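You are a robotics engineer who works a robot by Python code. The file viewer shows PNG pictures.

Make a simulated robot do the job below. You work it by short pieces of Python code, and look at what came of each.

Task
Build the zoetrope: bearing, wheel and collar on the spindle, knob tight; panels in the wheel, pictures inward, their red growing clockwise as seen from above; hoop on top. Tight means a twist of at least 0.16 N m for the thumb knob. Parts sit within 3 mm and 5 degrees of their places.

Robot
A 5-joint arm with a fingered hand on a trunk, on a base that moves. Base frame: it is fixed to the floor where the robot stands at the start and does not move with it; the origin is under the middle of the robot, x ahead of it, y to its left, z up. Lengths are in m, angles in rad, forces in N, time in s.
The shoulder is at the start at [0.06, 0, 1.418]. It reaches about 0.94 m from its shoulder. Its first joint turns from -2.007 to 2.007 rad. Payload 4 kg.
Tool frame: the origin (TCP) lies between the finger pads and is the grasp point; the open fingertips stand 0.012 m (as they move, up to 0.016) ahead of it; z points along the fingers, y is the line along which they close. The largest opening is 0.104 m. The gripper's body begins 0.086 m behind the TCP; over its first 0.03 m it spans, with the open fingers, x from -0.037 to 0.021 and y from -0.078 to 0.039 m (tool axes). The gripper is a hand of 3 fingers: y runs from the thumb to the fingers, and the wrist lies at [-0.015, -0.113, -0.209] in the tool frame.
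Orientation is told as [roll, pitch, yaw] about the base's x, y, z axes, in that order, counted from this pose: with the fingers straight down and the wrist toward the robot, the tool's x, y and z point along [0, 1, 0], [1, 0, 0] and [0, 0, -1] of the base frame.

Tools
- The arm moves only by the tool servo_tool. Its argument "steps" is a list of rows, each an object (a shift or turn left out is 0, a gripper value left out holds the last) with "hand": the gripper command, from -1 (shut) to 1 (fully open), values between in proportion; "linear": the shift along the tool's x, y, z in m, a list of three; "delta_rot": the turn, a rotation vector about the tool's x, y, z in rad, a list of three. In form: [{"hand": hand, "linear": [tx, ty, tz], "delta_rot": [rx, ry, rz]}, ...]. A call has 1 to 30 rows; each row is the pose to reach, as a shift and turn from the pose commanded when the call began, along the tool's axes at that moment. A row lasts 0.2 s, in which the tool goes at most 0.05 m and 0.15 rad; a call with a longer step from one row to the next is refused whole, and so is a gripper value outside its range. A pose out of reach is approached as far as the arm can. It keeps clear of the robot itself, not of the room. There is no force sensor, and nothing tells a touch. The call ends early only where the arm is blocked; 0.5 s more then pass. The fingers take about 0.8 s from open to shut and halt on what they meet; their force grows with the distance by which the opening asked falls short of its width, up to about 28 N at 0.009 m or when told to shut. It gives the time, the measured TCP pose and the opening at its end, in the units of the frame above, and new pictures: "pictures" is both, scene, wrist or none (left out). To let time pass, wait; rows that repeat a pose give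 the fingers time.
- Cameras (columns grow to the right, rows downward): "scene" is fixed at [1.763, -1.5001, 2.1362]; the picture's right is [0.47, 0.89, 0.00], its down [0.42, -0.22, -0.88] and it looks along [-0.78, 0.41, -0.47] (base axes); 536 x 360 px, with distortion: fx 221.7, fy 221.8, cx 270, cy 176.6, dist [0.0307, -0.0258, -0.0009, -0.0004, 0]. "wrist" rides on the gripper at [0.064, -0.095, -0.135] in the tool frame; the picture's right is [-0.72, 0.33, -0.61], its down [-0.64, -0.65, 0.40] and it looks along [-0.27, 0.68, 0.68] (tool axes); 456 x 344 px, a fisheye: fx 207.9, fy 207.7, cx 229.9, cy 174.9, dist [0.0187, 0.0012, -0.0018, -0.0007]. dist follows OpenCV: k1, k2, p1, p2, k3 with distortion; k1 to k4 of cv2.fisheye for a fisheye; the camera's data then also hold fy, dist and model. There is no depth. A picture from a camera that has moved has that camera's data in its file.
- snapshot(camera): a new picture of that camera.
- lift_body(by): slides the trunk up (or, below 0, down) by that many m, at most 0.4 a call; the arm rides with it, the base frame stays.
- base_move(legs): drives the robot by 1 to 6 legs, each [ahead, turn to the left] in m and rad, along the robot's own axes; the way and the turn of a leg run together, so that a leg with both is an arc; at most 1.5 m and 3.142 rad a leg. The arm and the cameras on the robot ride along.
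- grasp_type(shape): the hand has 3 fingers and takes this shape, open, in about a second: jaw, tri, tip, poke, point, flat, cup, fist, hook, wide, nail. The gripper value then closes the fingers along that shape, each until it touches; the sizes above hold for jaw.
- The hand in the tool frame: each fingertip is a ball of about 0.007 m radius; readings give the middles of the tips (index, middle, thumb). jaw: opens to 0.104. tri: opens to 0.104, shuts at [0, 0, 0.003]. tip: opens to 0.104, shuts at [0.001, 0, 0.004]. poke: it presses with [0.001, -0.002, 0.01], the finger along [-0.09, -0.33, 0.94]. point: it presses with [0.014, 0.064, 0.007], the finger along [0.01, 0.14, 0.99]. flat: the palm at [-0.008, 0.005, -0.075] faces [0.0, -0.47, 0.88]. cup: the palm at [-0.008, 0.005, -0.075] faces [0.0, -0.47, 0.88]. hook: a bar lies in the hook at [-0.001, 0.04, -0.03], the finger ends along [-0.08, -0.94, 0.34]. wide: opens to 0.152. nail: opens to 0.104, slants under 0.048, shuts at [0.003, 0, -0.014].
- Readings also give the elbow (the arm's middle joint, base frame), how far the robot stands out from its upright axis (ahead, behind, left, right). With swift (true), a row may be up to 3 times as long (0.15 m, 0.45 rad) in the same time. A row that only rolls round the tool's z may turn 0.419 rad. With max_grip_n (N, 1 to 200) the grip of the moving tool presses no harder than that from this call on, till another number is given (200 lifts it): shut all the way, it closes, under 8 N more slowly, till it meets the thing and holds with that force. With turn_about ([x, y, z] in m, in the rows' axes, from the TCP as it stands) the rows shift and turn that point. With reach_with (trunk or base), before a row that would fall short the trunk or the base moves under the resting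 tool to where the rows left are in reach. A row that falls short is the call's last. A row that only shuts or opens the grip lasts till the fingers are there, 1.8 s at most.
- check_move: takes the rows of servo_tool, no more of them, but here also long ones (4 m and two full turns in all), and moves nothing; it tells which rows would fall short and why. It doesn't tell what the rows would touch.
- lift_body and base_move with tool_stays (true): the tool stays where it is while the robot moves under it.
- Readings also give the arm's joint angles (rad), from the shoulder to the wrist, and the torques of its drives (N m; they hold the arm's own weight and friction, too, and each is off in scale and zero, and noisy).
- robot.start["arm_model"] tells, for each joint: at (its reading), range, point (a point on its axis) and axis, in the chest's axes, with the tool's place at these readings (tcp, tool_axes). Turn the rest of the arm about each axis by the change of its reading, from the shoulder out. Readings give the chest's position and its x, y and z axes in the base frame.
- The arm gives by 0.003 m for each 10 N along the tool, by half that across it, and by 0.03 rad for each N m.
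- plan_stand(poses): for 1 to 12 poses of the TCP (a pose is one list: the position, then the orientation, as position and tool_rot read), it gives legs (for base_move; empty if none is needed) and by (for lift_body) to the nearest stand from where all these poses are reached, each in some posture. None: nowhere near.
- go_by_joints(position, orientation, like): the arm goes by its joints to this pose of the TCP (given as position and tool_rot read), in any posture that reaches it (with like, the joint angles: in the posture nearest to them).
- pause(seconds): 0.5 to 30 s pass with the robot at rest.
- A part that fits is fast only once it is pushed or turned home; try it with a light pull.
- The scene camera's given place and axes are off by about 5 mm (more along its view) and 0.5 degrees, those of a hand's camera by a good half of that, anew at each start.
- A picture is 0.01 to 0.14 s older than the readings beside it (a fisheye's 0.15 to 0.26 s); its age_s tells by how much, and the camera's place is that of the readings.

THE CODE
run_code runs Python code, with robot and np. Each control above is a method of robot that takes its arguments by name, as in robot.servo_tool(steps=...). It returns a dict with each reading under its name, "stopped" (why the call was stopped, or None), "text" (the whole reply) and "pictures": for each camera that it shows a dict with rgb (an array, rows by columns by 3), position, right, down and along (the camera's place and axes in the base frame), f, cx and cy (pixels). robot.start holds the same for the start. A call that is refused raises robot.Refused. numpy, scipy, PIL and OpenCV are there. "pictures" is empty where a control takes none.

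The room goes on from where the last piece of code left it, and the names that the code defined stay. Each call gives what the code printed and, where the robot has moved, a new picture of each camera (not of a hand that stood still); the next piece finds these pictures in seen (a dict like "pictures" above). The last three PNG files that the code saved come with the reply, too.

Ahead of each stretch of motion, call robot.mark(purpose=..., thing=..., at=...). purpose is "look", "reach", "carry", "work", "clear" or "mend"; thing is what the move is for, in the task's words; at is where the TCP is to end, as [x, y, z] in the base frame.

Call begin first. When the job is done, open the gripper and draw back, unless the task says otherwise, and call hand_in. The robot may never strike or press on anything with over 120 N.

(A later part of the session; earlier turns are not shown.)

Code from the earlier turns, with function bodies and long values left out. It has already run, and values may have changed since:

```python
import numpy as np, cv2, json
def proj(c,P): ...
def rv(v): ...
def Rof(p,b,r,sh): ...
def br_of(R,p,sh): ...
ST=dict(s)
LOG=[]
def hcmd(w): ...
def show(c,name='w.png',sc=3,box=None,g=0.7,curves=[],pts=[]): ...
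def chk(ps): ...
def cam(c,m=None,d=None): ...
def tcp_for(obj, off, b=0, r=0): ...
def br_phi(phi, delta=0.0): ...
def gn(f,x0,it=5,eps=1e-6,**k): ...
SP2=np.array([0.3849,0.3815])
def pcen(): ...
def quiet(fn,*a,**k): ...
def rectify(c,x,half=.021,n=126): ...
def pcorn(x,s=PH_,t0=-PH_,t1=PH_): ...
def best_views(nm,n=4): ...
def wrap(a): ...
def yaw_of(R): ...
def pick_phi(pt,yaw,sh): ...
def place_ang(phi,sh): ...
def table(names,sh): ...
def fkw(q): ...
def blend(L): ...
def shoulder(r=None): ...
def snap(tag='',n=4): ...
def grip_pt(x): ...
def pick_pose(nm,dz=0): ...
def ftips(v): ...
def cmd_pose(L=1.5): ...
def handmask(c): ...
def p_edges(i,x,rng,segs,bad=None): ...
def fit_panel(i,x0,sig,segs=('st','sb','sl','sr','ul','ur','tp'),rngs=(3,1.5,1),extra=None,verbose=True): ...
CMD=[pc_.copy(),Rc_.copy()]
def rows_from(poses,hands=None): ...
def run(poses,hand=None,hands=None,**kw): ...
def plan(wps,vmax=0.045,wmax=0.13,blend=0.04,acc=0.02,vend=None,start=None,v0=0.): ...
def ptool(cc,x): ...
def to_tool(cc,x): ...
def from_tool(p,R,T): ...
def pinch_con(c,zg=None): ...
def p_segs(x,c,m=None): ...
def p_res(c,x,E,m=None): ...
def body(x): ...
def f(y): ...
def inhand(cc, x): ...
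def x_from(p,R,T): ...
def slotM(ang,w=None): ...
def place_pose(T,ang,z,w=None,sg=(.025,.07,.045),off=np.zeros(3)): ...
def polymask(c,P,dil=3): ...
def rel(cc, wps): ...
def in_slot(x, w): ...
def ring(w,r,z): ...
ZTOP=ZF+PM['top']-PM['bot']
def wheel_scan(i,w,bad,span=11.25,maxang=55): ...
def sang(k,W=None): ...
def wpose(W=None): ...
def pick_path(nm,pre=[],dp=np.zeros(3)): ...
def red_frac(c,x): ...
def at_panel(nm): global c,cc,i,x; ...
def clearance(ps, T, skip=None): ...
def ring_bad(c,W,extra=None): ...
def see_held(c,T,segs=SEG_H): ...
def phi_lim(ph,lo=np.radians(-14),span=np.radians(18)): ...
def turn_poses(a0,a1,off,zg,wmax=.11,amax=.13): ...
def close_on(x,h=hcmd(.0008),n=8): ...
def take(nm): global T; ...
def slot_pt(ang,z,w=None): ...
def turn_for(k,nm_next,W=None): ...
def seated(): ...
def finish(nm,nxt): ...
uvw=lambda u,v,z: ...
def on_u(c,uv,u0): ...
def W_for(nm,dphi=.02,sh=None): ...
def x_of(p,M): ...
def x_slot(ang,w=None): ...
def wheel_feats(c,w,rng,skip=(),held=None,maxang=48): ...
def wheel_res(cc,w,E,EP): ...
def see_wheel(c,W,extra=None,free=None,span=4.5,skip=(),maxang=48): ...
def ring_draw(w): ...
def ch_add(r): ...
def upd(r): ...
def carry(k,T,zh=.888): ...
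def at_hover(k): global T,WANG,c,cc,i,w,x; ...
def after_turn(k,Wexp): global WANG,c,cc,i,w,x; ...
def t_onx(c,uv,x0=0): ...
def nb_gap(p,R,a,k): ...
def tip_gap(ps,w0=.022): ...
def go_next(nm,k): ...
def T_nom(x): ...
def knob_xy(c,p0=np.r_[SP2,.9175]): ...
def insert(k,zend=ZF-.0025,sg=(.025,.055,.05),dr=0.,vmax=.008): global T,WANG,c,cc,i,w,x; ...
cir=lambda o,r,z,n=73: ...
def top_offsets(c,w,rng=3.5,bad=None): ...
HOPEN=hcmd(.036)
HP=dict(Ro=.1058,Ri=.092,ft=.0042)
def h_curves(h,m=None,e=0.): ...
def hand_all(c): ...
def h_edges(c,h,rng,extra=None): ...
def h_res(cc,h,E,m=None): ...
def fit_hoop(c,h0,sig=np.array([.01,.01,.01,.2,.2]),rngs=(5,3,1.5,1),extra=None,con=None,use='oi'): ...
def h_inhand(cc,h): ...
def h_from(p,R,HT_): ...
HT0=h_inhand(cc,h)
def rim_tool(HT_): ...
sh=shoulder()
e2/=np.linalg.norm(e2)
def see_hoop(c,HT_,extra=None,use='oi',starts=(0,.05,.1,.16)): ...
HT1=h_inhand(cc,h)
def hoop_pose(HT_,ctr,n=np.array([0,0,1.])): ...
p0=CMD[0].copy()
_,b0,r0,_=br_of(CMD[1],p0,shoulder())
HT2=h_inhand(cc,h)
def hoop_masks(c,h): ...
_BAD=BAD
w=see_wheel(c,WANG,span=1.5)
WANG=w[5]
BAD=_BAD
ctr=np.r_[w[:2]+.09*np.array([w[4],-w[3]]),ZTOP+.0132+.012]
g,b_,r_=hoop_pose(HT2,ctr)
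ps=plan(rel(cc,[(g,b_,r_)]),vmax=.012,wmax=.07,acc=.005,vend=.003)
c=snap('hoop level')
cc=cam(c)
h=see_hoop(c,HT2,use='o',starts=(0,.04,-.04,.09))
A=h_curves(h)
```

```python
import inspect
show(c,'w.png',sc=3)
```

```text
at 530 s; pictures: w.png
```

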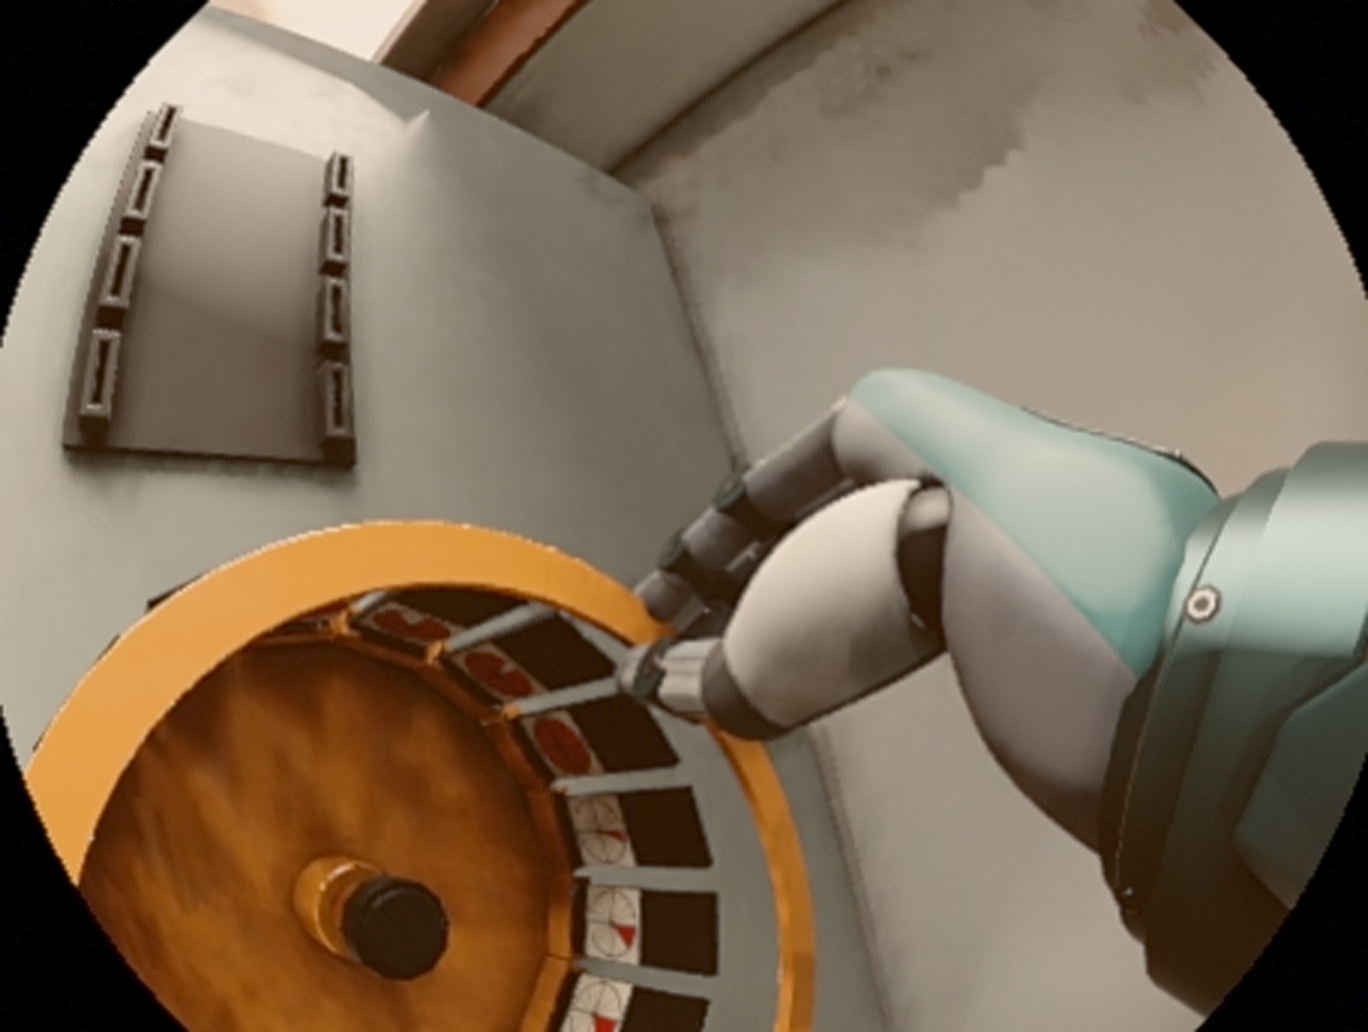

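```python
cc=cam(c)
res=[]
for nx in (-.1,-.05,0,.05):
    n=np.array([nx,0,-1.]);n/=np.linalg.norm(n)
    ctr=np.array([.0015,-.1012,.0014])
    try:
        hh=see_hoop(c,(ctr,n),use='o',starts=(-.06,-.03,0,.03,.06,.1))
        res.append(hh)
    except Exception as e: print(e)
h=res[2]
hh2=see_hoop(c,h_inhand(cc,h),use='oi',starts=(0,))
print(np.round(h,4),np.round(hh2,4))
BAD=_BAD|hoop_masks(c,h)
w=see_wheel(c,WANG,span=9)
print(top_offsets(c,w,bad=handmask(c)|BAD))
BAD=_BAD
show(c,'w.png',sc=3,curves=list(h_curves(h).values())+ring_draw(w))
```

```text
hoop [ 0.3939  0.3766  0.9712 -0.0408 -0.0068] sd [0.1 0.4 0.7 4.2 6.6] {'o': (52, -0.01, 0.17)}
in hand (array([-0.0073, -0.0994, -0.0073]), array([-0.1498,  0.1102, -0.9826])) rim [ 0.0004 -0.0007  0.0026]
hoop [ 0.3939  0.3766  0.9712 -0.0408 -0.007 ] sd [0.1 0.4 0.7 4.2 6.6] {'o': (52, -0.01, 0.17)}
in hand (array([-0.0073, -0.0994, -0.0073]), array([-0.1496,  0.1102, -0.9826])) rim [ 0.0004 -0.0007  0.0026]
hoop [ 0.3939  0.3766  0.9712 -0.0406 -0.0069] sd [0.1 0.4 0.7 4.2 6.6] {'o': (52, -0.01, 0.17)}
in hand (array([-0.0073, -0.0994, -0.0073]), array([-0.1498,  0.1101, -0.9826])) rim [ 0.0004 -0.0007  0.0025]
hoop [ 0.3939  0.3766  0.9712 -0.0406 -0.007 ] sd [0.1 0.4 0.7 4.2 6.6] {'o': (52, -0.0, 0.17)}
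in hand (array([-0.0073, -0.0994, -0.0073]), array([-0.1497,  0.11  , -0.9826])) rim [ 0.0004 -0.0007  0.0026]
hoop [ 0.3945  0.3759  0.9737 -0.0539  0.0174] sd [0.1 0.2 0.4 3.7 3.3] {'o': (52, -0.05, 0.25), 'i': (40, -0.14, 0.41)}
in hand (array([-0.0085, -0.0998, -0.0097]), array([-0.1685,  0.1296, -0.9771])) rim [ 0.0002 -0.0013  0.0019]
[ 0.3939  0.3766  0.9712 -0.0406 -0.0069] [ 0.3945  0.3759  0.9737 -0.0539  0.0174]
wheel [0.3838 0.3801 0.8523 0.0009 0.0018] W 29.8 change 0.0 score 88 slot pts 0 panels [3, 16, 14, 15, 2] rms 0.29
{1: (0.7, 5), 2: (0.9, 9)}
at 530 s; pictures: w.png
```

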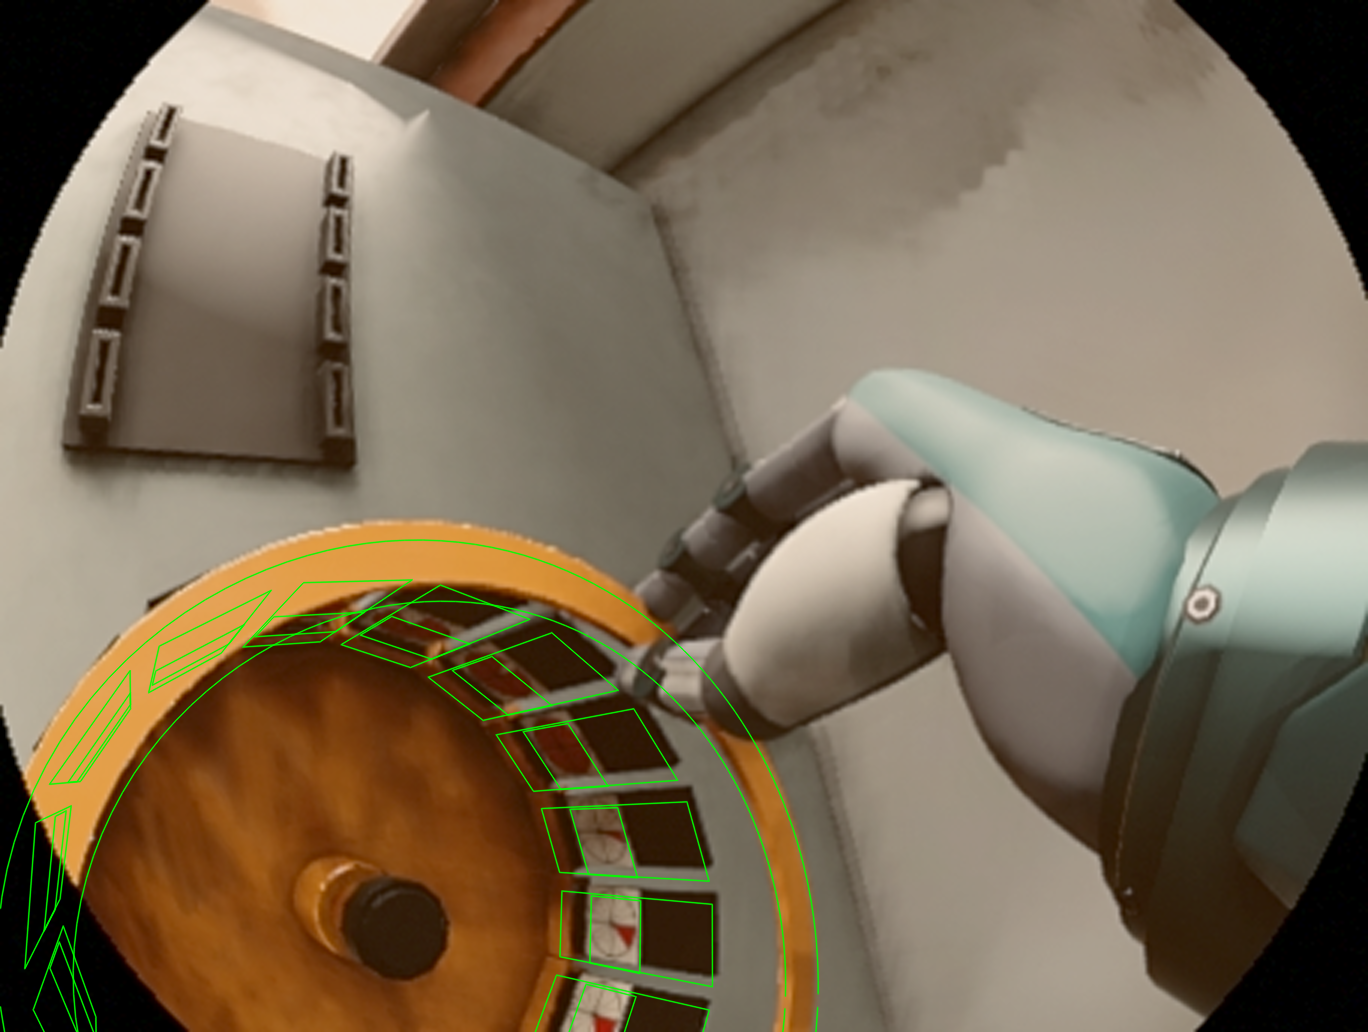

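```python
c=snap('hoop again');cc=cam(c)
print(cc['p'],c['p'],c['gw'])
h=see_hoop(c,HT2,use='o',starts=(-.06,-.03,0,.03,.06,.1))
BAD=_BAD|hoop_masks(c,h)
w=see_wheel(c,WANG,span=9)
BAD=_BAD
show(cc,'w.png',sc=3,curves=list(h_curves(h).values())+ring_draw(w))
```

```text
[0.417  0.4738 0.9701] [0.4168 0.4737 0.9701] 0.0058
hoop [0.3931 0.3761 0.9638 0.0349 0.0015] sd [ 0.3  0.5  1.4 10.3 14.9] {'o': (37, -0.0, 0.18)}
in hand (array([-0.0055, -0.1006, -0.0002]), array([-0.1801,  0.0404, -0.9828])) rim [ 0.0004 -0.0013  0.0028]
wheel [0.3838 0.3801 0.8523 0.0012 0.0018] W 29.8 change 0.0 score 87 slot pts 0 panels [3, 16, 14, 15, 2] rms 0.29
at 530 s; pictures: w.png
```

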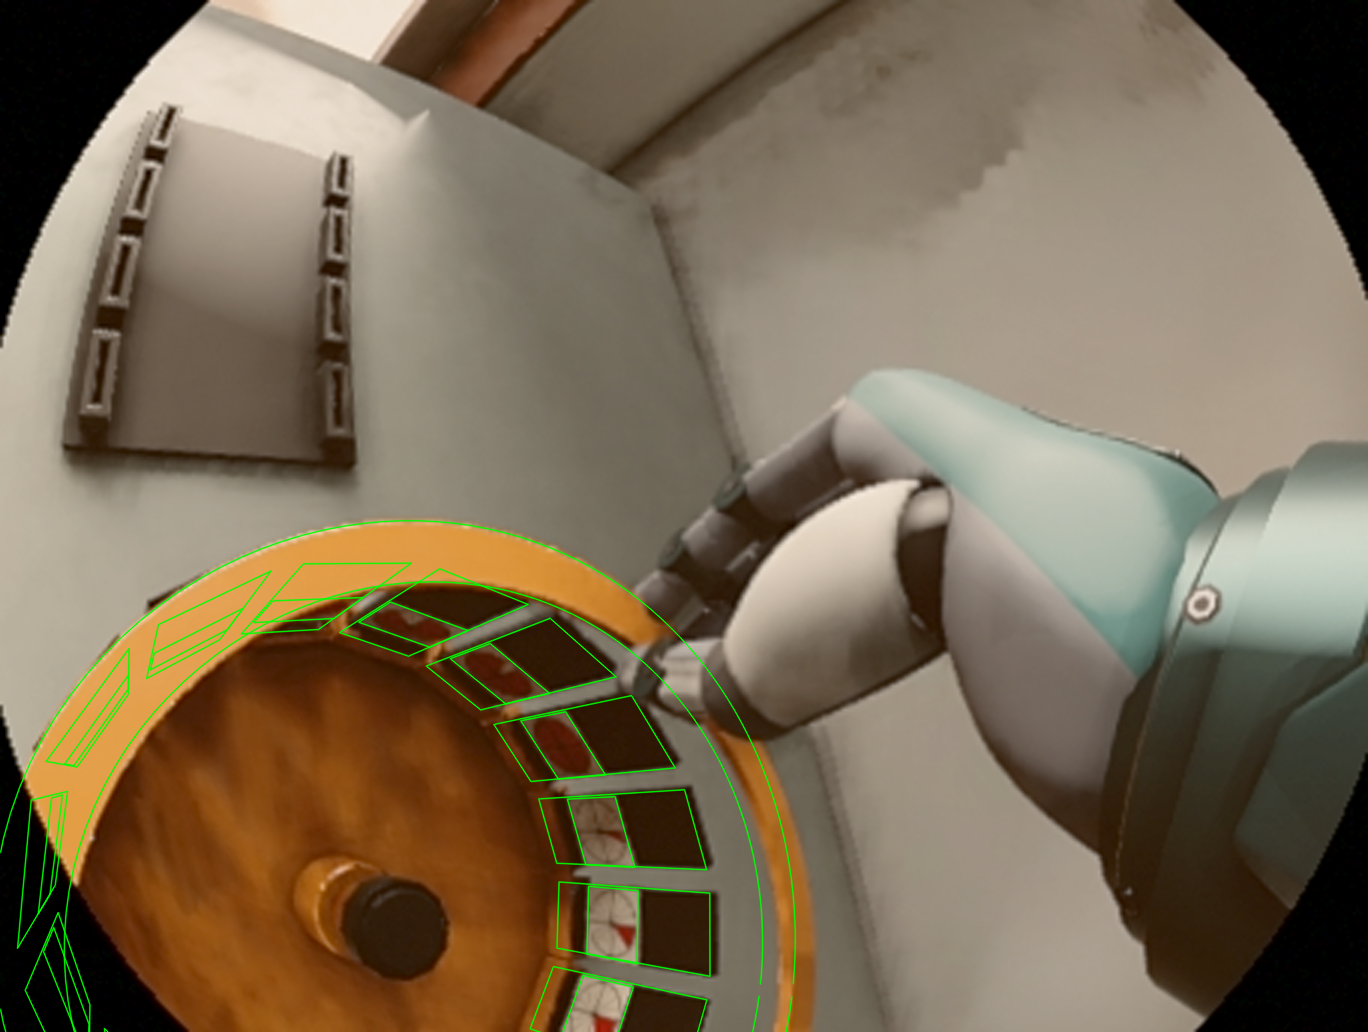

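```python
print(HP)
show(cc,'a.png',sc=6,box=(200,180,300,344),g=.7)
show(cc,'b.png',sc=6,box=(0,160,220,310),g=.7)
```

```text
{'Ro': 0.1058, 'Ri': np.float64(0.09296269019274529), 'ft': np.float64(0.004310776706694071)}
at 530 s; pictures: a.png, b.png
```

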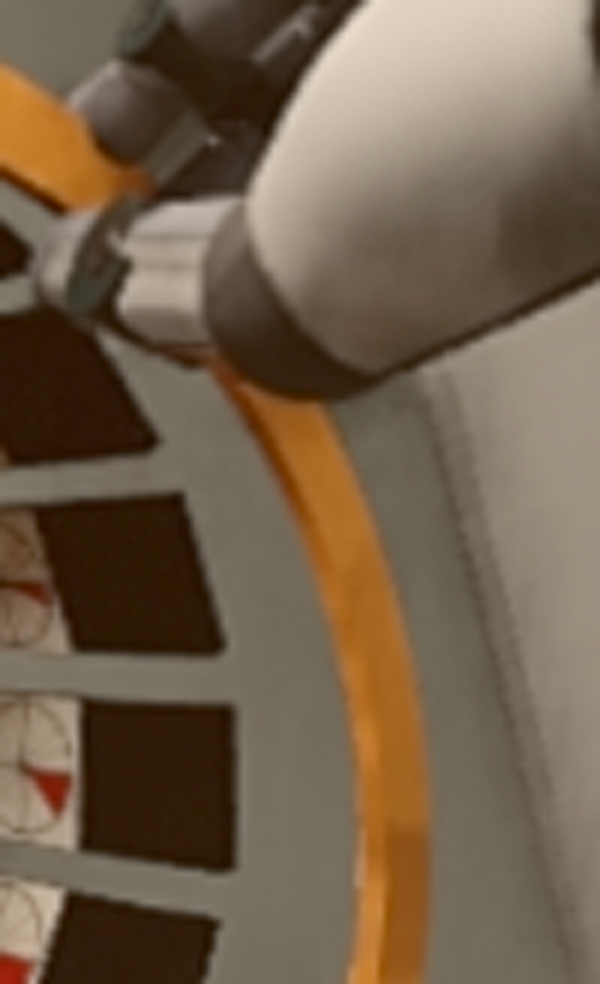

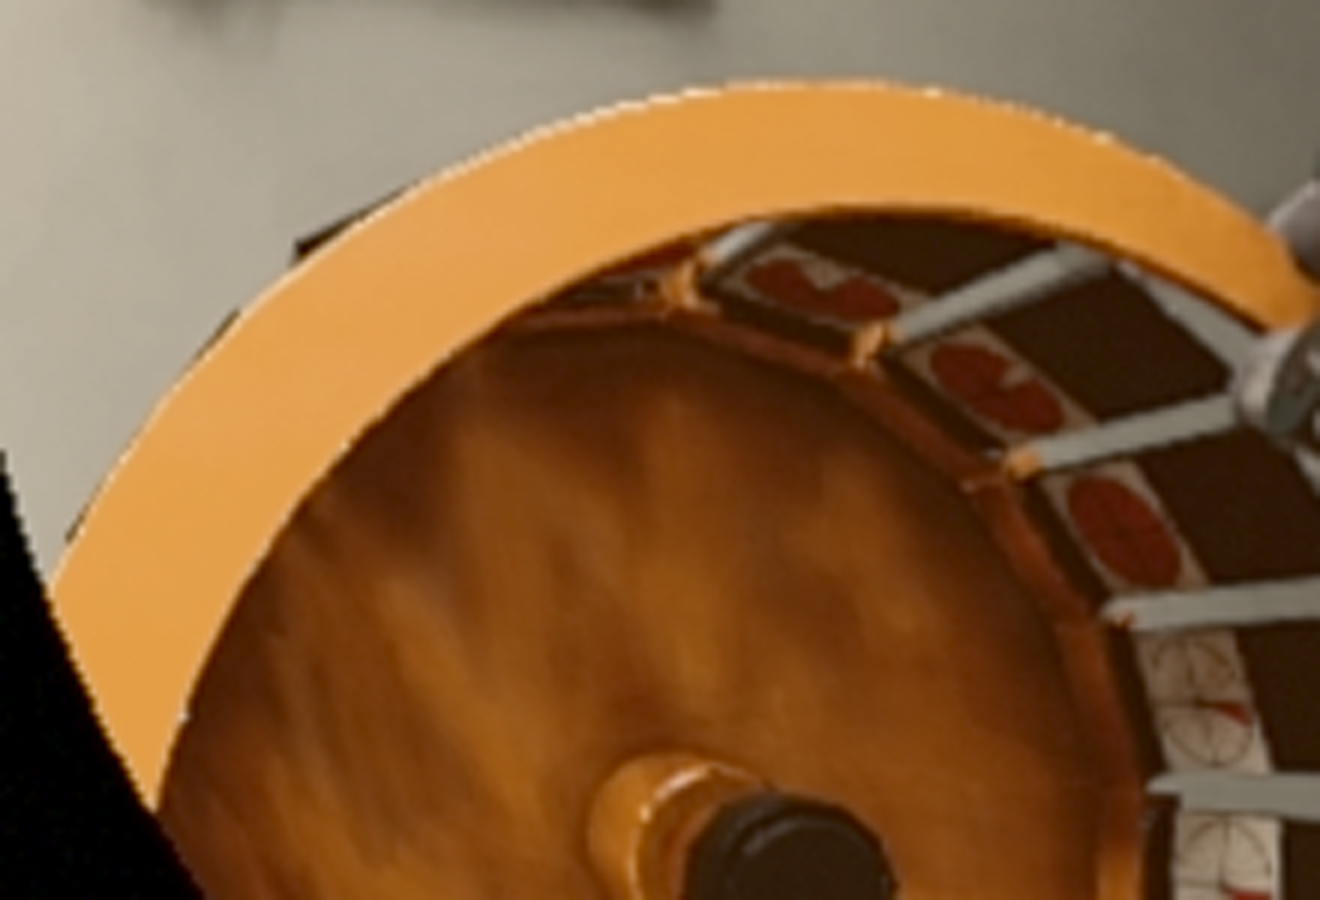

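```python
img=c['rgb'].astype(float)
org=(img[...,0]-img[...,2])/(img.sum(2)+1)
def sub_edge(p0,p1,n=60):
    t=np.linspace(0,1,n);P=np.array(p0)[None]*(1-t[:,None])+np.array(p1)[None]*t[:,None]
    from scipy.ndimage import map_coordinates as mc
    v=mc(org,[P[:,1],P[:,0]],order=1);mid=(v[:8].mean()+v[-8:].mean())/2
    i=np.where((v[:-1]-mid)*(v[1:]-mid)<=0)[0][0];f=(mid-v[i])/(v[i+1]-v[i]);return P[i]+(P[i+1]-P[i])*f
pts=[]
for y,x in [(255,257),(265,261.5),(275,265),(285,268),(295,270),(305,271),(315,271.5),(325,271.5),(335,271)]:
    pts.append(sub_edge((x-4,y),(x+4,y)))
for x,y in [(90,181.5),(100,178),(120,174),(140,173),(160,175.5),(180,181),(195,187.5),(205,194.5)]:
    pts.append(sub_edge((x,y+4),(x,y-4)))
for x,y in [(45,207),(10,255),(25,229)]:
    pts.append(sub_edge((x+3,y+3),(x-3,y-3)))
pts=np.array(pts);print(np.round(pts,1))
def circ_res(y,pts,cc):
    R=rv([y[3],y[4],0]);th=np.linspace(0,2*np.pi,2000)
    P=y[:3]+(HP['Ro']*np.c_[np.cos(th),np.sin(th),0*th])@R.T;U=proj(cc,P)
    out=[]
    for q in pts:
        d=np.linalg.norm(U-q,axis=1);i=min(d.argmin(),1998);t=U[i+1]-U[i];t/=np.linalg.norm(t);out.append(t[0]*(q-U[i])[1]-t[1]*(q-U[i])[0])
    return np.array(out)
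from scipy.optimize import least_squares as lsq
for t0 in [(0,0),(.05,-.15),(-.05,-.15),(0,.15)]:
    o=lsq(lambda y:circ_res(y,pts,cc),np.r_[.387,.378,.97,t0],x_scale=[.01,.01,.01,.1,.1],diff_step=None)
    print(np.round(o.x,4),np.round(o.fun.std(),2),h_inhand(cc,o.x),rim_tool(h_inhand(cc,o.x)))
h=o.x
show(cc,'w.png',sc=4,box=(0,150,300,344),curves=list(h_curves(h).values())+sum([body(x_slot(sang(k,w[5]),w)) for k in (10,11,12,13,14,15,16,1,2,3)],[]))
```

```text
[[257.  255. ]
 [261.1 265. ]
 [264.4 275. ]
 [267.  285. ]
 [269.2 295. ]
 [270.3 305. ]
 [271.1 315. ]
 [271.1 325. ]
 [270.6 335. ]
 [ 90.  182.3]
 [100.  179.2]
 [120.  174.2]
 [140.  173.3]
 [160.  175.4]
 [180.  181.1]
 [195.  187.7]
 [205.  193.8]
 [ 45.8 207.8]
 [  9.6 254.6]
 [ 25.1 229.1]]
[ 0.3939  0.3756  0.9705 -0.0182 -0.0096] 0.19 (array([-0.0075, -0.1004, -0.0067]), array([-0.154 ,  0.0879, -0.9841])) [ 0.0001 -0.0015  0.001 ]
[ 0.3939  0.3756  0.9705 -0.0182 -0.0096] 0.19 (array([-0.0075, -0.1004, -0.0067]), array([-0.154 ,  0.0879, -0.9841])) [ 0.0001 -0.0015  0.001 ]
[ 0.3939  0.3756  0.9705 -0.0182 -0.0096] 0.19 (array([-0.0075, -0.1004, -0.0067]), array([-0.154 ,  0.0879, -0.9841])) [ 0.0001 -0.0015  0.001 ]
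[ 0.3939  0.3756  0.9705 -0.0182 -0.0096] 0.19 (array([-0.0075, -0.1004, -0.0067]), array([-0.154 ,  0.0879, -0.9841])) [ 0.0001 -0.0015  0.001 ]
at 530 s; pictures: w.png
```

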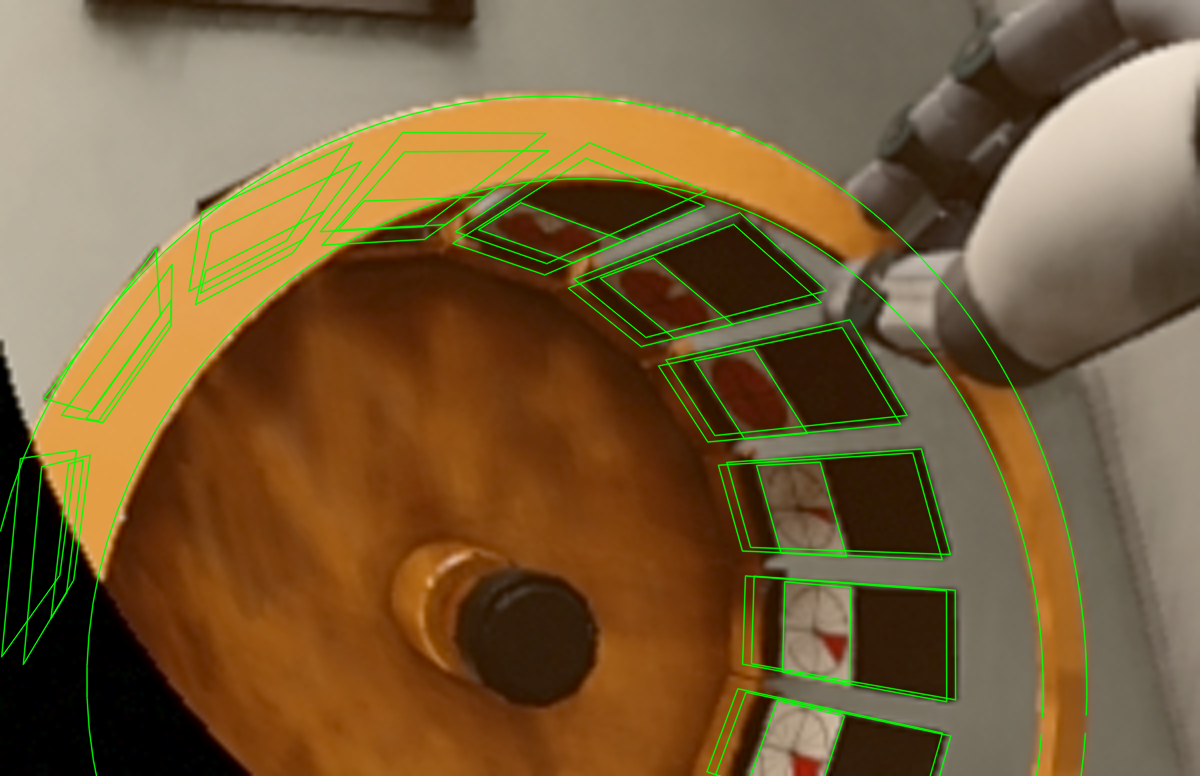

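```python
HT3=h_inhand(cc,h)
ctr=np.array([.3836,.3810,ZTOP+.0132+.004])
g,b,r=hoop_pose(HT3,ctr);print(g,b,r,br_of(cc['R'],cc['p'],shoulder()))
wp=rel(cc,[(g,b,r)]);ps=plan(wp,vmax=.006,acc=.003,vend=.002);print(len(ps),chk(ps))
robot.mark(purpose='carry',thing='hoop',at=[float(v) for v in g-[0,0,.013]])
run(ps)
c=snap('hoop centred');cc=cam(c)
hs=h_from(cc['p'],cc['R'],HT3)
h,E=fit_hoop(c,hs,use='o',rngs=(6,4,2,1.2));print(h_inhand(cc,h),rim_tool(h_inhand(cc,h)))
BAD=_BAD|hoop_masks(c,h)
w=see_wheel(c,WANG,span=3)
BAD=_BAD
show(cc,'w.png',sc=4,box=(0,150,300,344),curves=list(h_curves(h).values())+sum([body(x_slot(sang(k,w[5]),w)) for k in (10,11,12,13,14,15,16,1,2,3)],[]))
show(cc,'a.png',sc=4,box=(0,150,300,344))
```

```text
[0.4066 0.4793 0.9614] -0.10221537386852234 -0.22842408183075477 (np.float64(1.0762588164608107), np.float64(-0.09058537208330875), -0.2532768437330259, np.float64(-0.00019077049530432286))
5 True
at [0.407  0.48   0.9616] err mm [-0.4  0.2 -0.1] rot err [-0.002 -0.001  0.003] grip 0.0058 t 531.6
hoop [ 0.3837  0.3829  0.9598 -0.0135 -0.0099] sd [0.1 0.4 0.7 4.4 7. ] {'o': (52, -0.0, 0.15)}
(array([-0.0065, -0.0996, -0.0063]), array([-0.1449,  0.0994, -0.9844])) [ 0.0004 -0.0007  0.0027]
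wheel [ 0.384   0.3811  0.8528  0.007  -0.0035] W 30.0 change 0.2 score 77 slot pts 0 panels [3, 1, 14, 15, 2] rms 0.27
at 532 s; pictures: scene, wrist, w.png, a.png
```

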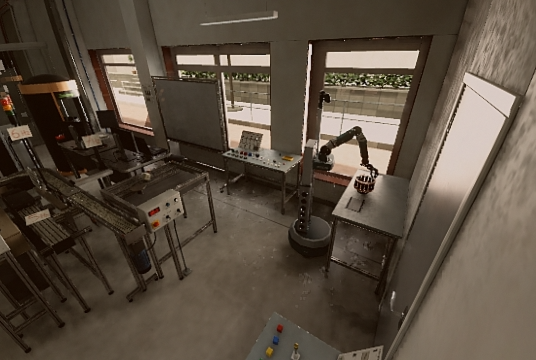

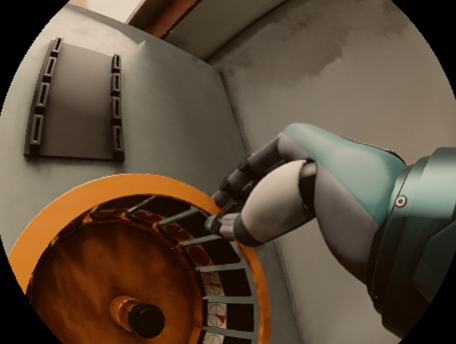

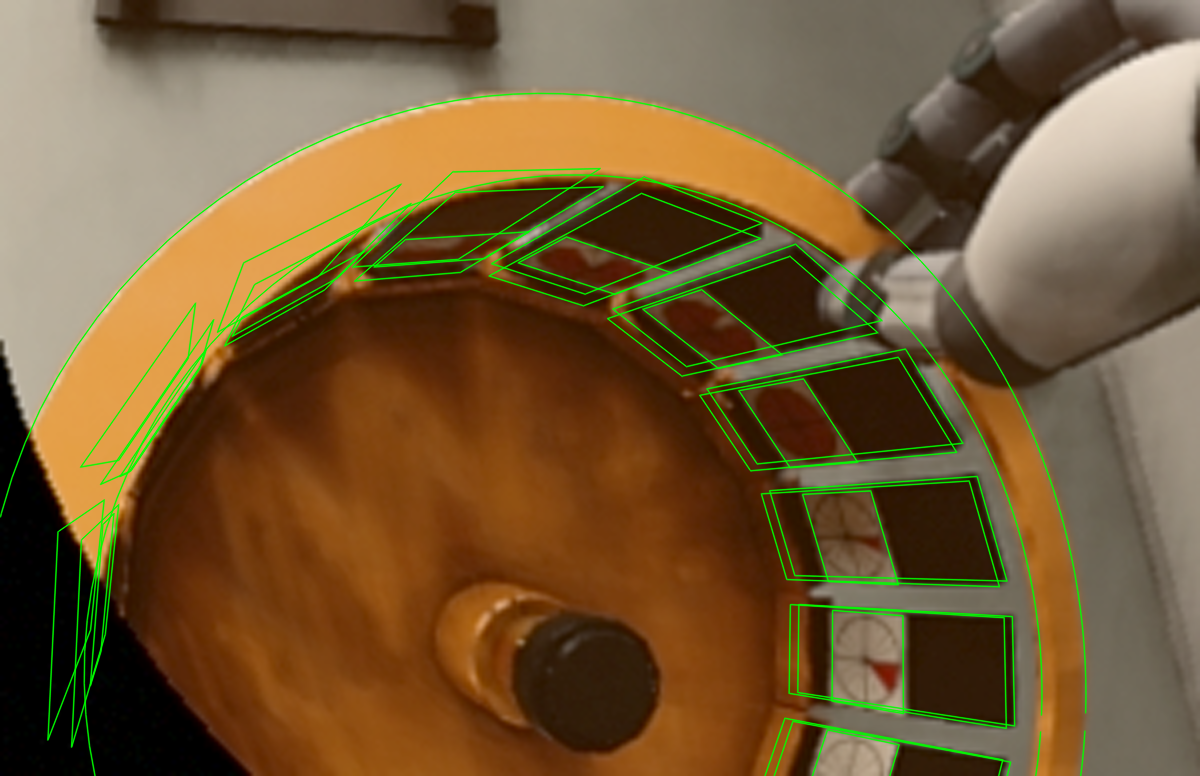

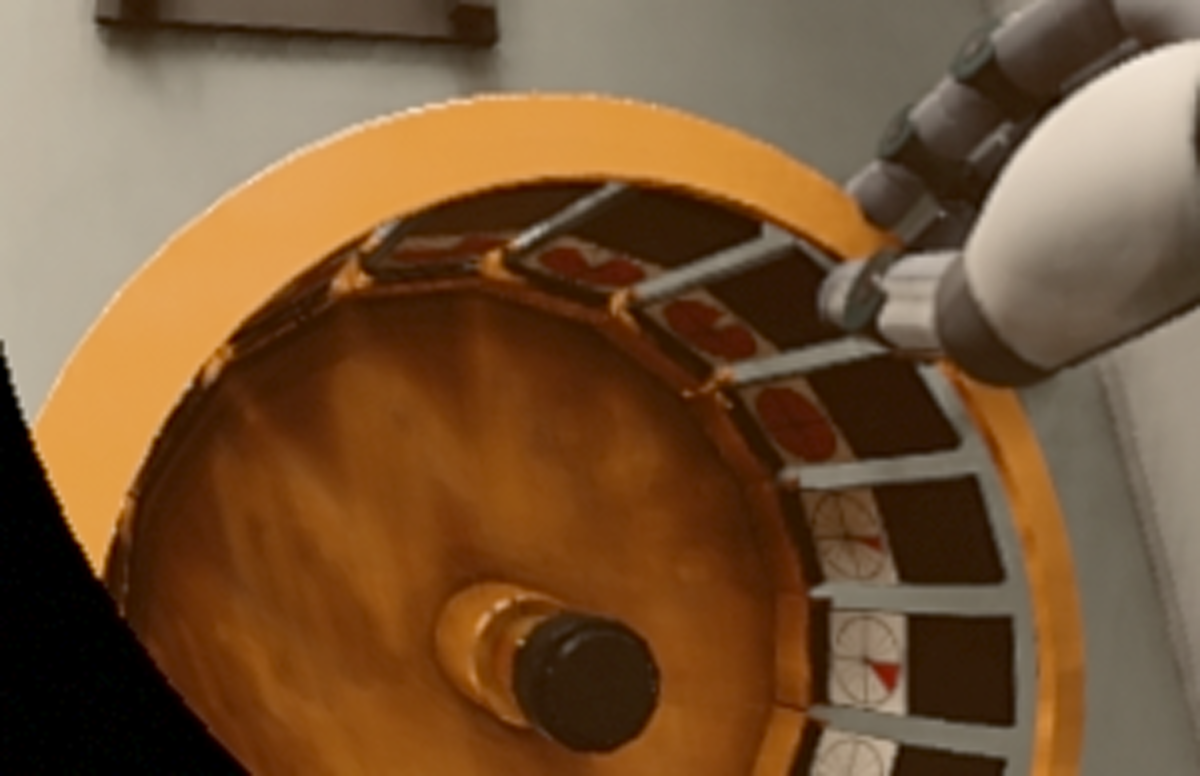

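```python
HT4=h_inhand(cc,h)
HT4=((HT4[0]+HT3[0]*np.array([0,1,1])+HT4[0]*np.array([1,0,0]))/2,(HT4[1]+HT3[1])/np.linalg.norm(HT4[1]+HT3[1]));print(HT4,h_from(cc['p'],cc['R'],HT4))
c0=np.array([.3835,.3810,ZTOP+.0132+.002])
g0,b,r=hoop_pose(HT4,c0);g1,_,_=hoop_pose(HT4,np.r_[c0[:2],ZTOP+.0043+.002])
print(g0,g1,b,r,cc['p'],br_of(cc['R'],cc['p'],shoulder()))
wp=rel(cc,[(g0,b,r),(g1,b,r)]);ps=plan(wp,vmax=.0025,acc=.002,vend=.0015,blend=.001);print(len(ps),chk(ps))
run(ps)
def look_hoop(tag,HT_):
    global BAD
    c=snap(tag);cc=cam(c)
    hs=h_from(cc['p'],cc['R'],HT_)
    h,E=fit_hoop(c,hs,use='o',rngs=(7,5,3,2,1.2));print('in hand',h_inhand(cc,h),rim_tool(h_inhand(cc,h)))
    BAD=_BAD|hoop_masks(c,h)
    try: w=see_wheel(c,WANG,span=4.5)
    finally: BAD=_BAD
    show(cc,'w.png',sc=4,box=(0,150,300,344),curves=list(h_curves(h).values())+sum([body(x_slot(sang(k,w[5]),w)) for k in (10,11,12,13,14,15,16,1,2,3)],[]))
    show(cc,'a.png',sc=4,box=(0,150,300,344))
    return c,cc,h,w
c,cc,h,w=look_hoop('hoop down',HT4)
```

```text
(array([-0.0065, -0.1   , -0.0065]), array([-0.1494,  0.0937, -0.9843])) [ 0.3835  0.3824  0.9599 -0.0067 -0.0072]
[0.4082 0.4783 0.9603] [0.4082 0.4783 0.9514] -0.10707608763475022 -0.22034998119904653 [0.4069 0.4801 0.9614] (np.float64(1.096312405928453), np.float64(-0.10439725459142746), -0.23332693272959867, np.float64(-0.0007908615388727278))
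6 True
at [0.4085 0.4787 0.9512] err mm [-0.2  0.7 -0.6] rot err [0. 0. 0.] grip 0.0059 t 533.1
hoop [ 0.3823  0.3822  0.9496 -0.0091  0.0009] sd [0.2 0.5 0.7 4.1 7.1] {'o': (52, -0.0, 0.11)}
in hand (array([-0.0049, -0.0996, -0.0073]), array([-0.1463,  0.1044, -0.9837])) [ 0.0003 -0.0007  0.0024]
wheel [ 0.3837  0.3809  0.8519 -0.001   0.0014] W 29.8 change -0.1 score 80 slot pts 0 panels [3, 1, 14, 15, 2] rms 0.26
at 533 s; pictures: scene, wrist, w.png, a.png
```

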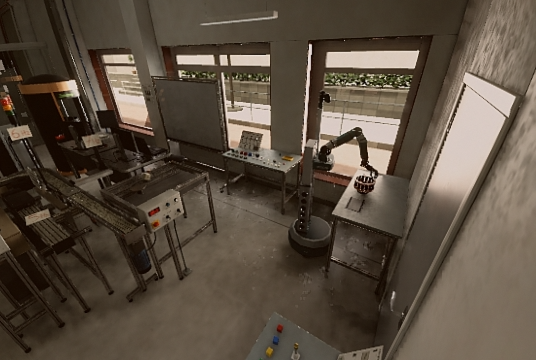

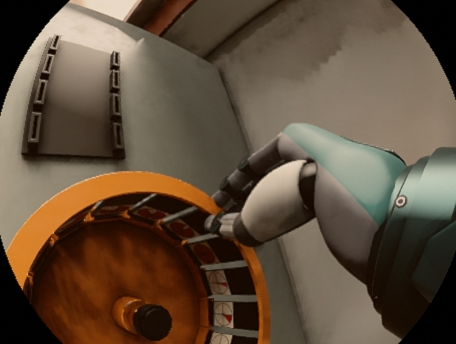

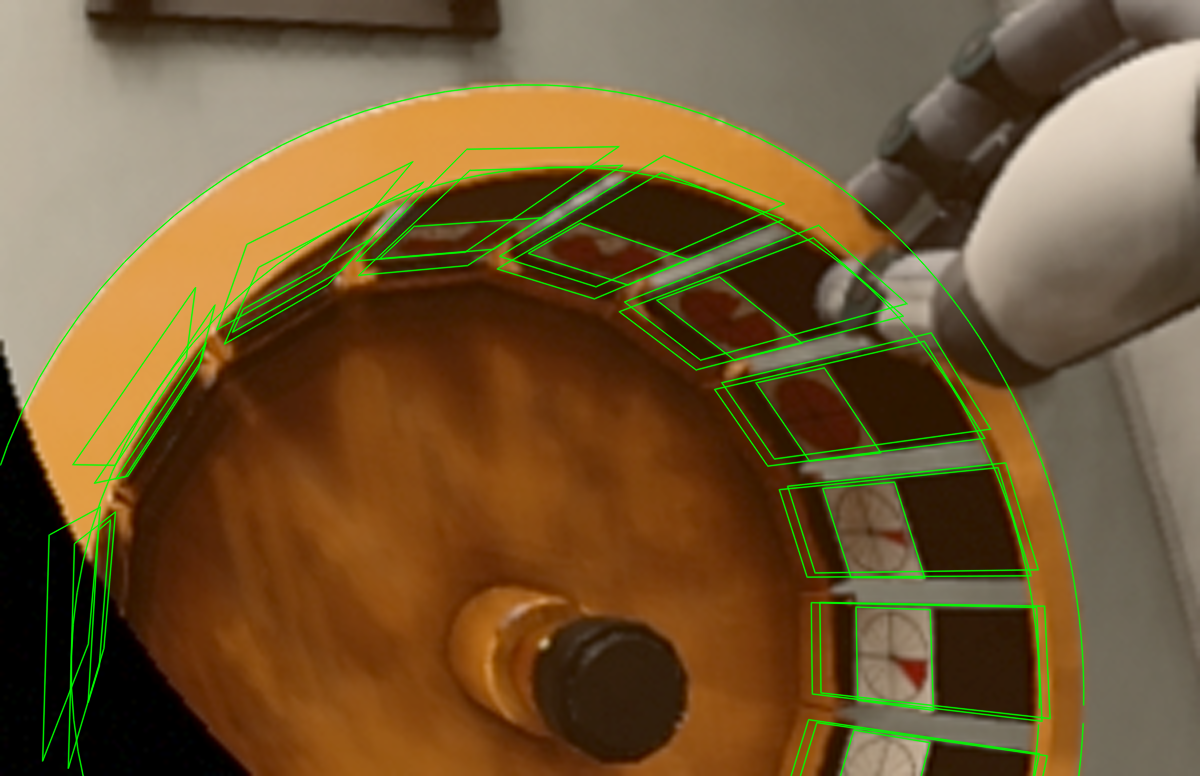

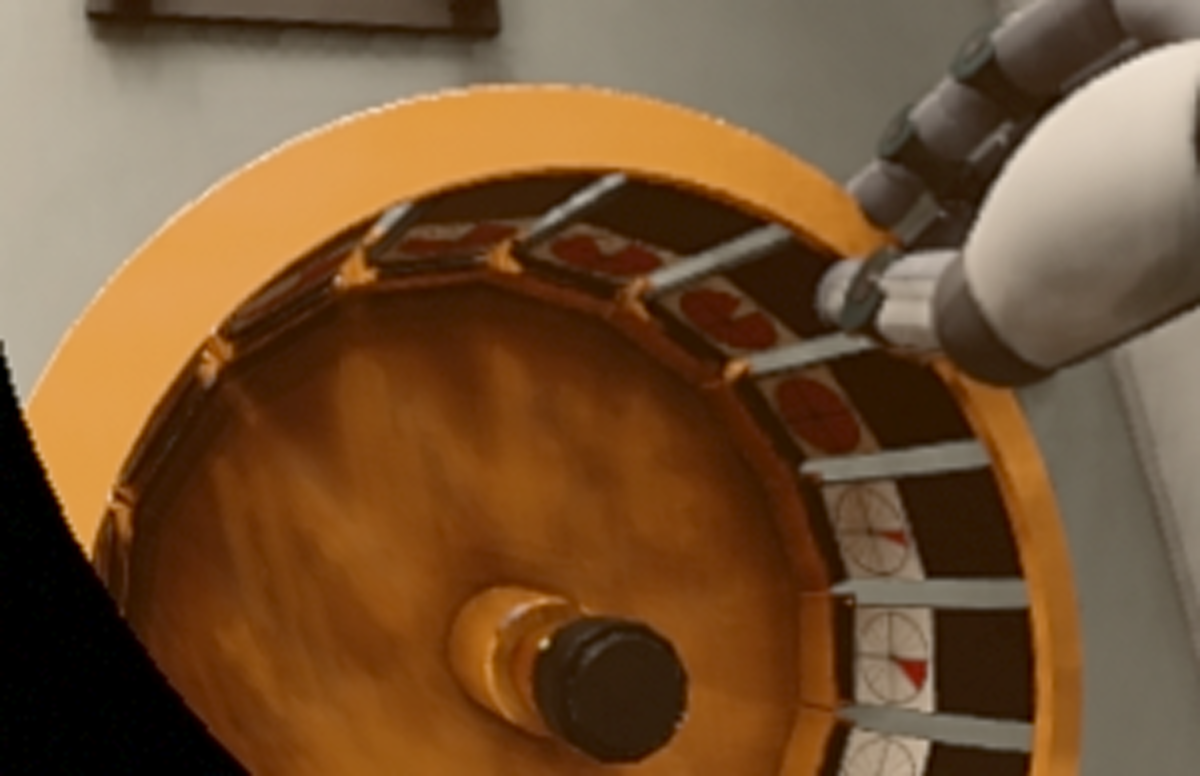

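```python
_,b,r,_=br_of(CMD[1],CMD[0],shoulder())
ps=plan([(CMD[0]+[.0004,-.0009,-.002],b,r)],vmax=.0015,acc=.002,vend=.001);print(len(ps))
run(ps)
robot.mark(purpose='clear',thing='hoop',at=[float(v) for v in CMD[0]+[0,0,.10]])
ps=[(CMD[0].copy(),CMD[1].copy())]*3
run(ps,hands=[hcmd(.014),hcmd(.025),hcmd(HOPEN) if HOPEN>0 else HOPEN])
print(HOPEN)
c,cc,h,w=look_hoop('hoop released',h_inhand(cc,h))
```

```text
2
at [0.4092 0.4781 0.9495] err mm [ 0.1  1.  -0.2] rot err [ 0.001 -0.001  0.001] grip 0.0059 t 533.8
at [0.409  0.4779 0.9493] err mm [-0.   0.8 -0.4] rot err [-0.001 -0.     0.001] grip 0.0351 t 535.7
-0.3076923076923077
hoop [ 0.3824  0.3807  0.9496 -0.0112  0.007 ] sd [0.2 0.5 0.8 3.7 7.1] {'o': (59, -0.0, 0.11)}
in hand (array([-0.0053, -0.1001, -0.0091]), array([-0.1524,  0.1076, -0.9824])) [ 0.0001 -0.0012  0.0009]
wheel [0.3843 0.3808 0.8523 0.0052 0.0005] W 29.7 change -0.1 score 82 slot pts 0 panels [3, 1, 14, 15, 2] rms 0.25
at 536 s; pictures: scene, wrist, w.png, a.png
```

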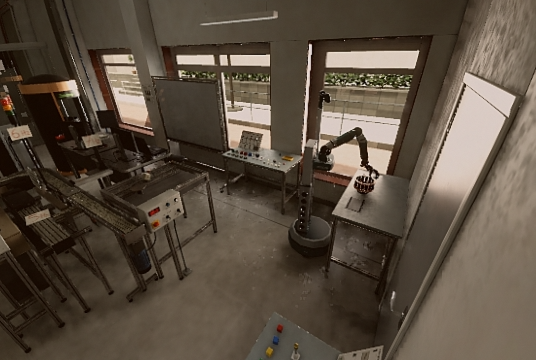

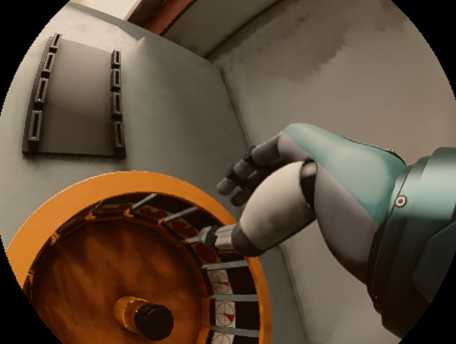

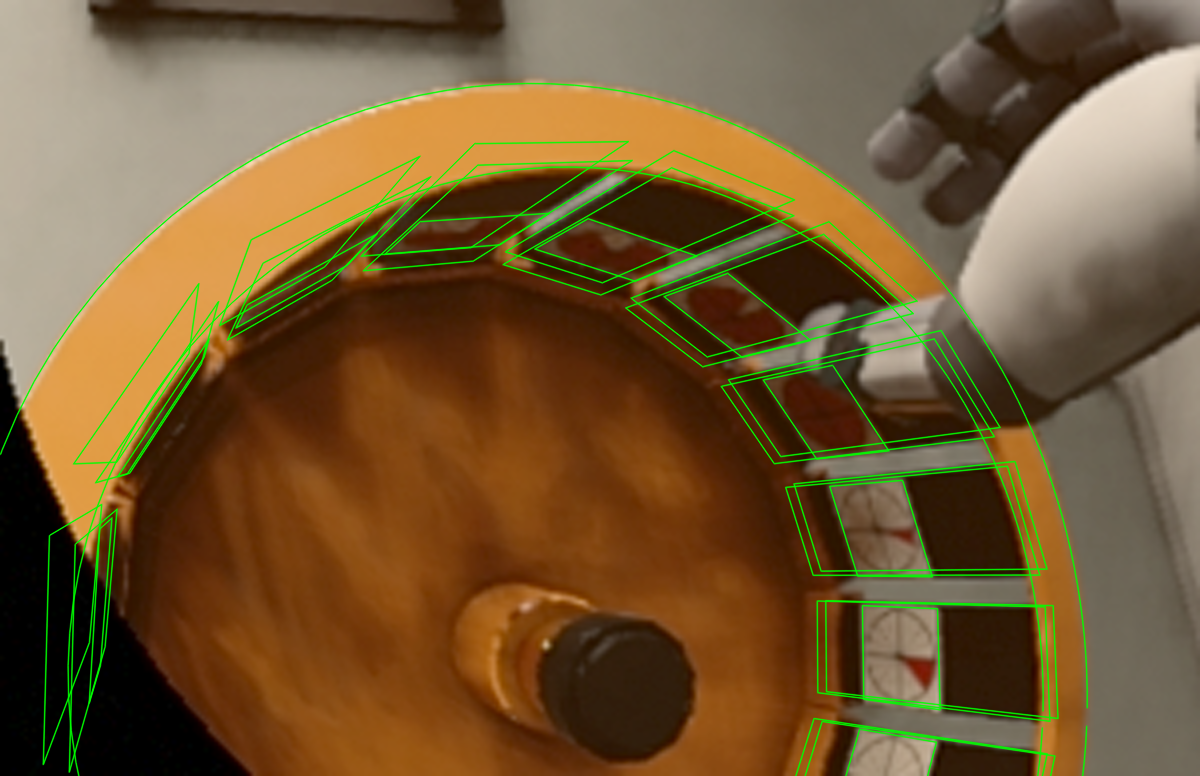

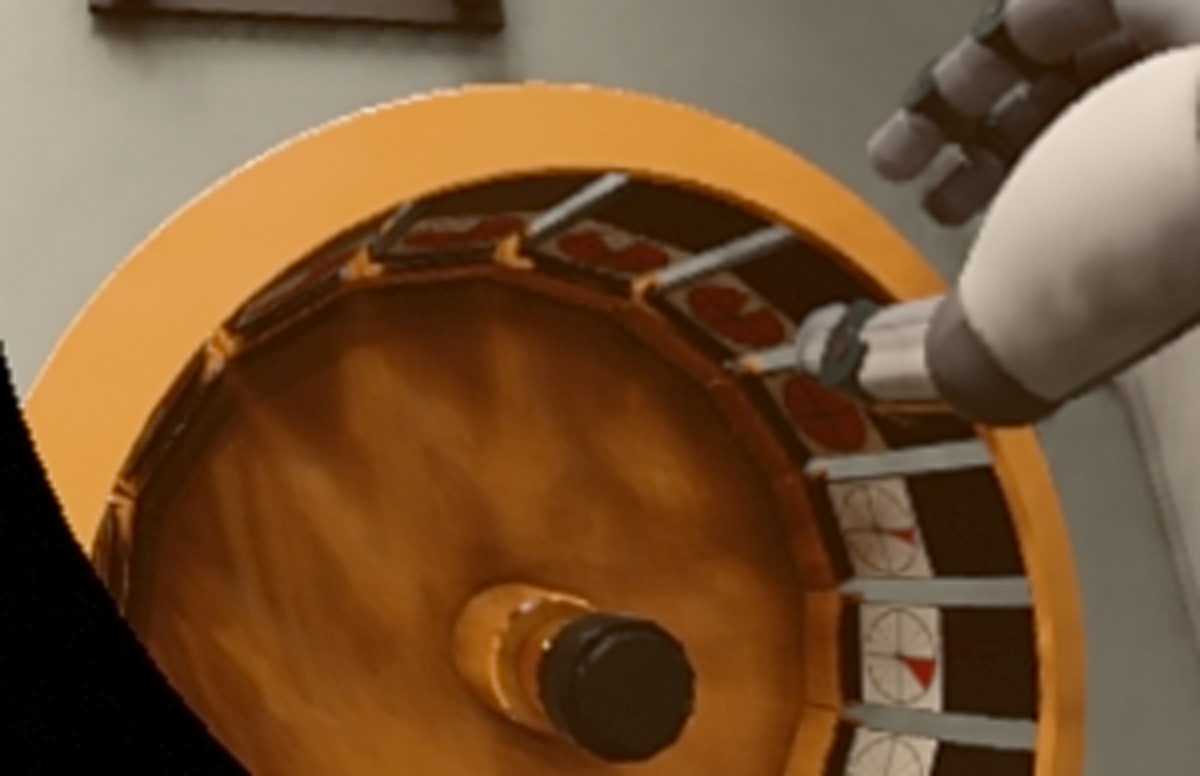

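```python
for q in LOG[-14:]: print(q['i'],q['tag'],np.round(q['p'],4),np.round(br_of(q['R'],q['p'],shoulder())[1:3],3))
_,b,r,_=br_of(CMD[1],CMD[0],shoulder())
b1,r1,_=br_phi(0.)
G=np.array([.4215,.3765,1.065])
ps=plan([(CMD[0]+[0,0,.05],b,r),(G,b1,r1)],vmax=.035,acc=.012,blend=.025);print(len(ps),chk(ps),b1,r1)
for p_,R_ in ps: print(np.round(p_,4))
```

```text
136 at C1 [0.1867 0.5797 0.8833] [0.385 1.026]
137 hover 2 [0.4902 0.3926 0.963 ] [0.268 0.823]
138 in 2 [0.4801 0.3958 0.9342] [0.274 0.872]
139 ring [0.4009 0.3462 1.0651] [0.44  1.185]
140 near hoop [ 0.7488 -0.0759  1.0669] [-0.003  0.   ]
141 at hoop [0.821  0.2637 0.8153] [ 0.027 -0.002]
142 hoop gripped [0.8194 0.2631 0.8144] [ 0.027 -0.002]
143 hoop lifted [0.819  0.262  0.8535] [ 0.031 -0.003]
144 hoop hover [0.4362 0.4686 0.9699] [-0.006 -0.018]
145 hoop level [0.4168 0.4737 0.9701] [-0.09  -0.255]
146 hoop again [0.4168 0.4737 0.9701] [-0.09  -0.255]
147 hoop centred [0.407  0.48   0.9612] [-0.104 -0.234]
148 hoop down [0.4091 0.4789 0.9507] [-0.109 -0.218]
149 hoop released [0.4092 0.4785 0.9486] [-0.108 -0.219]
8 True 0.0 0.0
[0.4091 0.4771 0.9579]
[0.4091 0.4771 0.977 ]
[0.4104 0.4666 1.0044]
[0.4135 0.4412 1.023 ]
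[0.4168 0.4147 1.0402]
[0.4193 0.3947 1.0532]
[0.4208 0.382  1.0615]
[0.4215 0.3765 1.065 ]
at 536 s; pictures: scene, wrist
```

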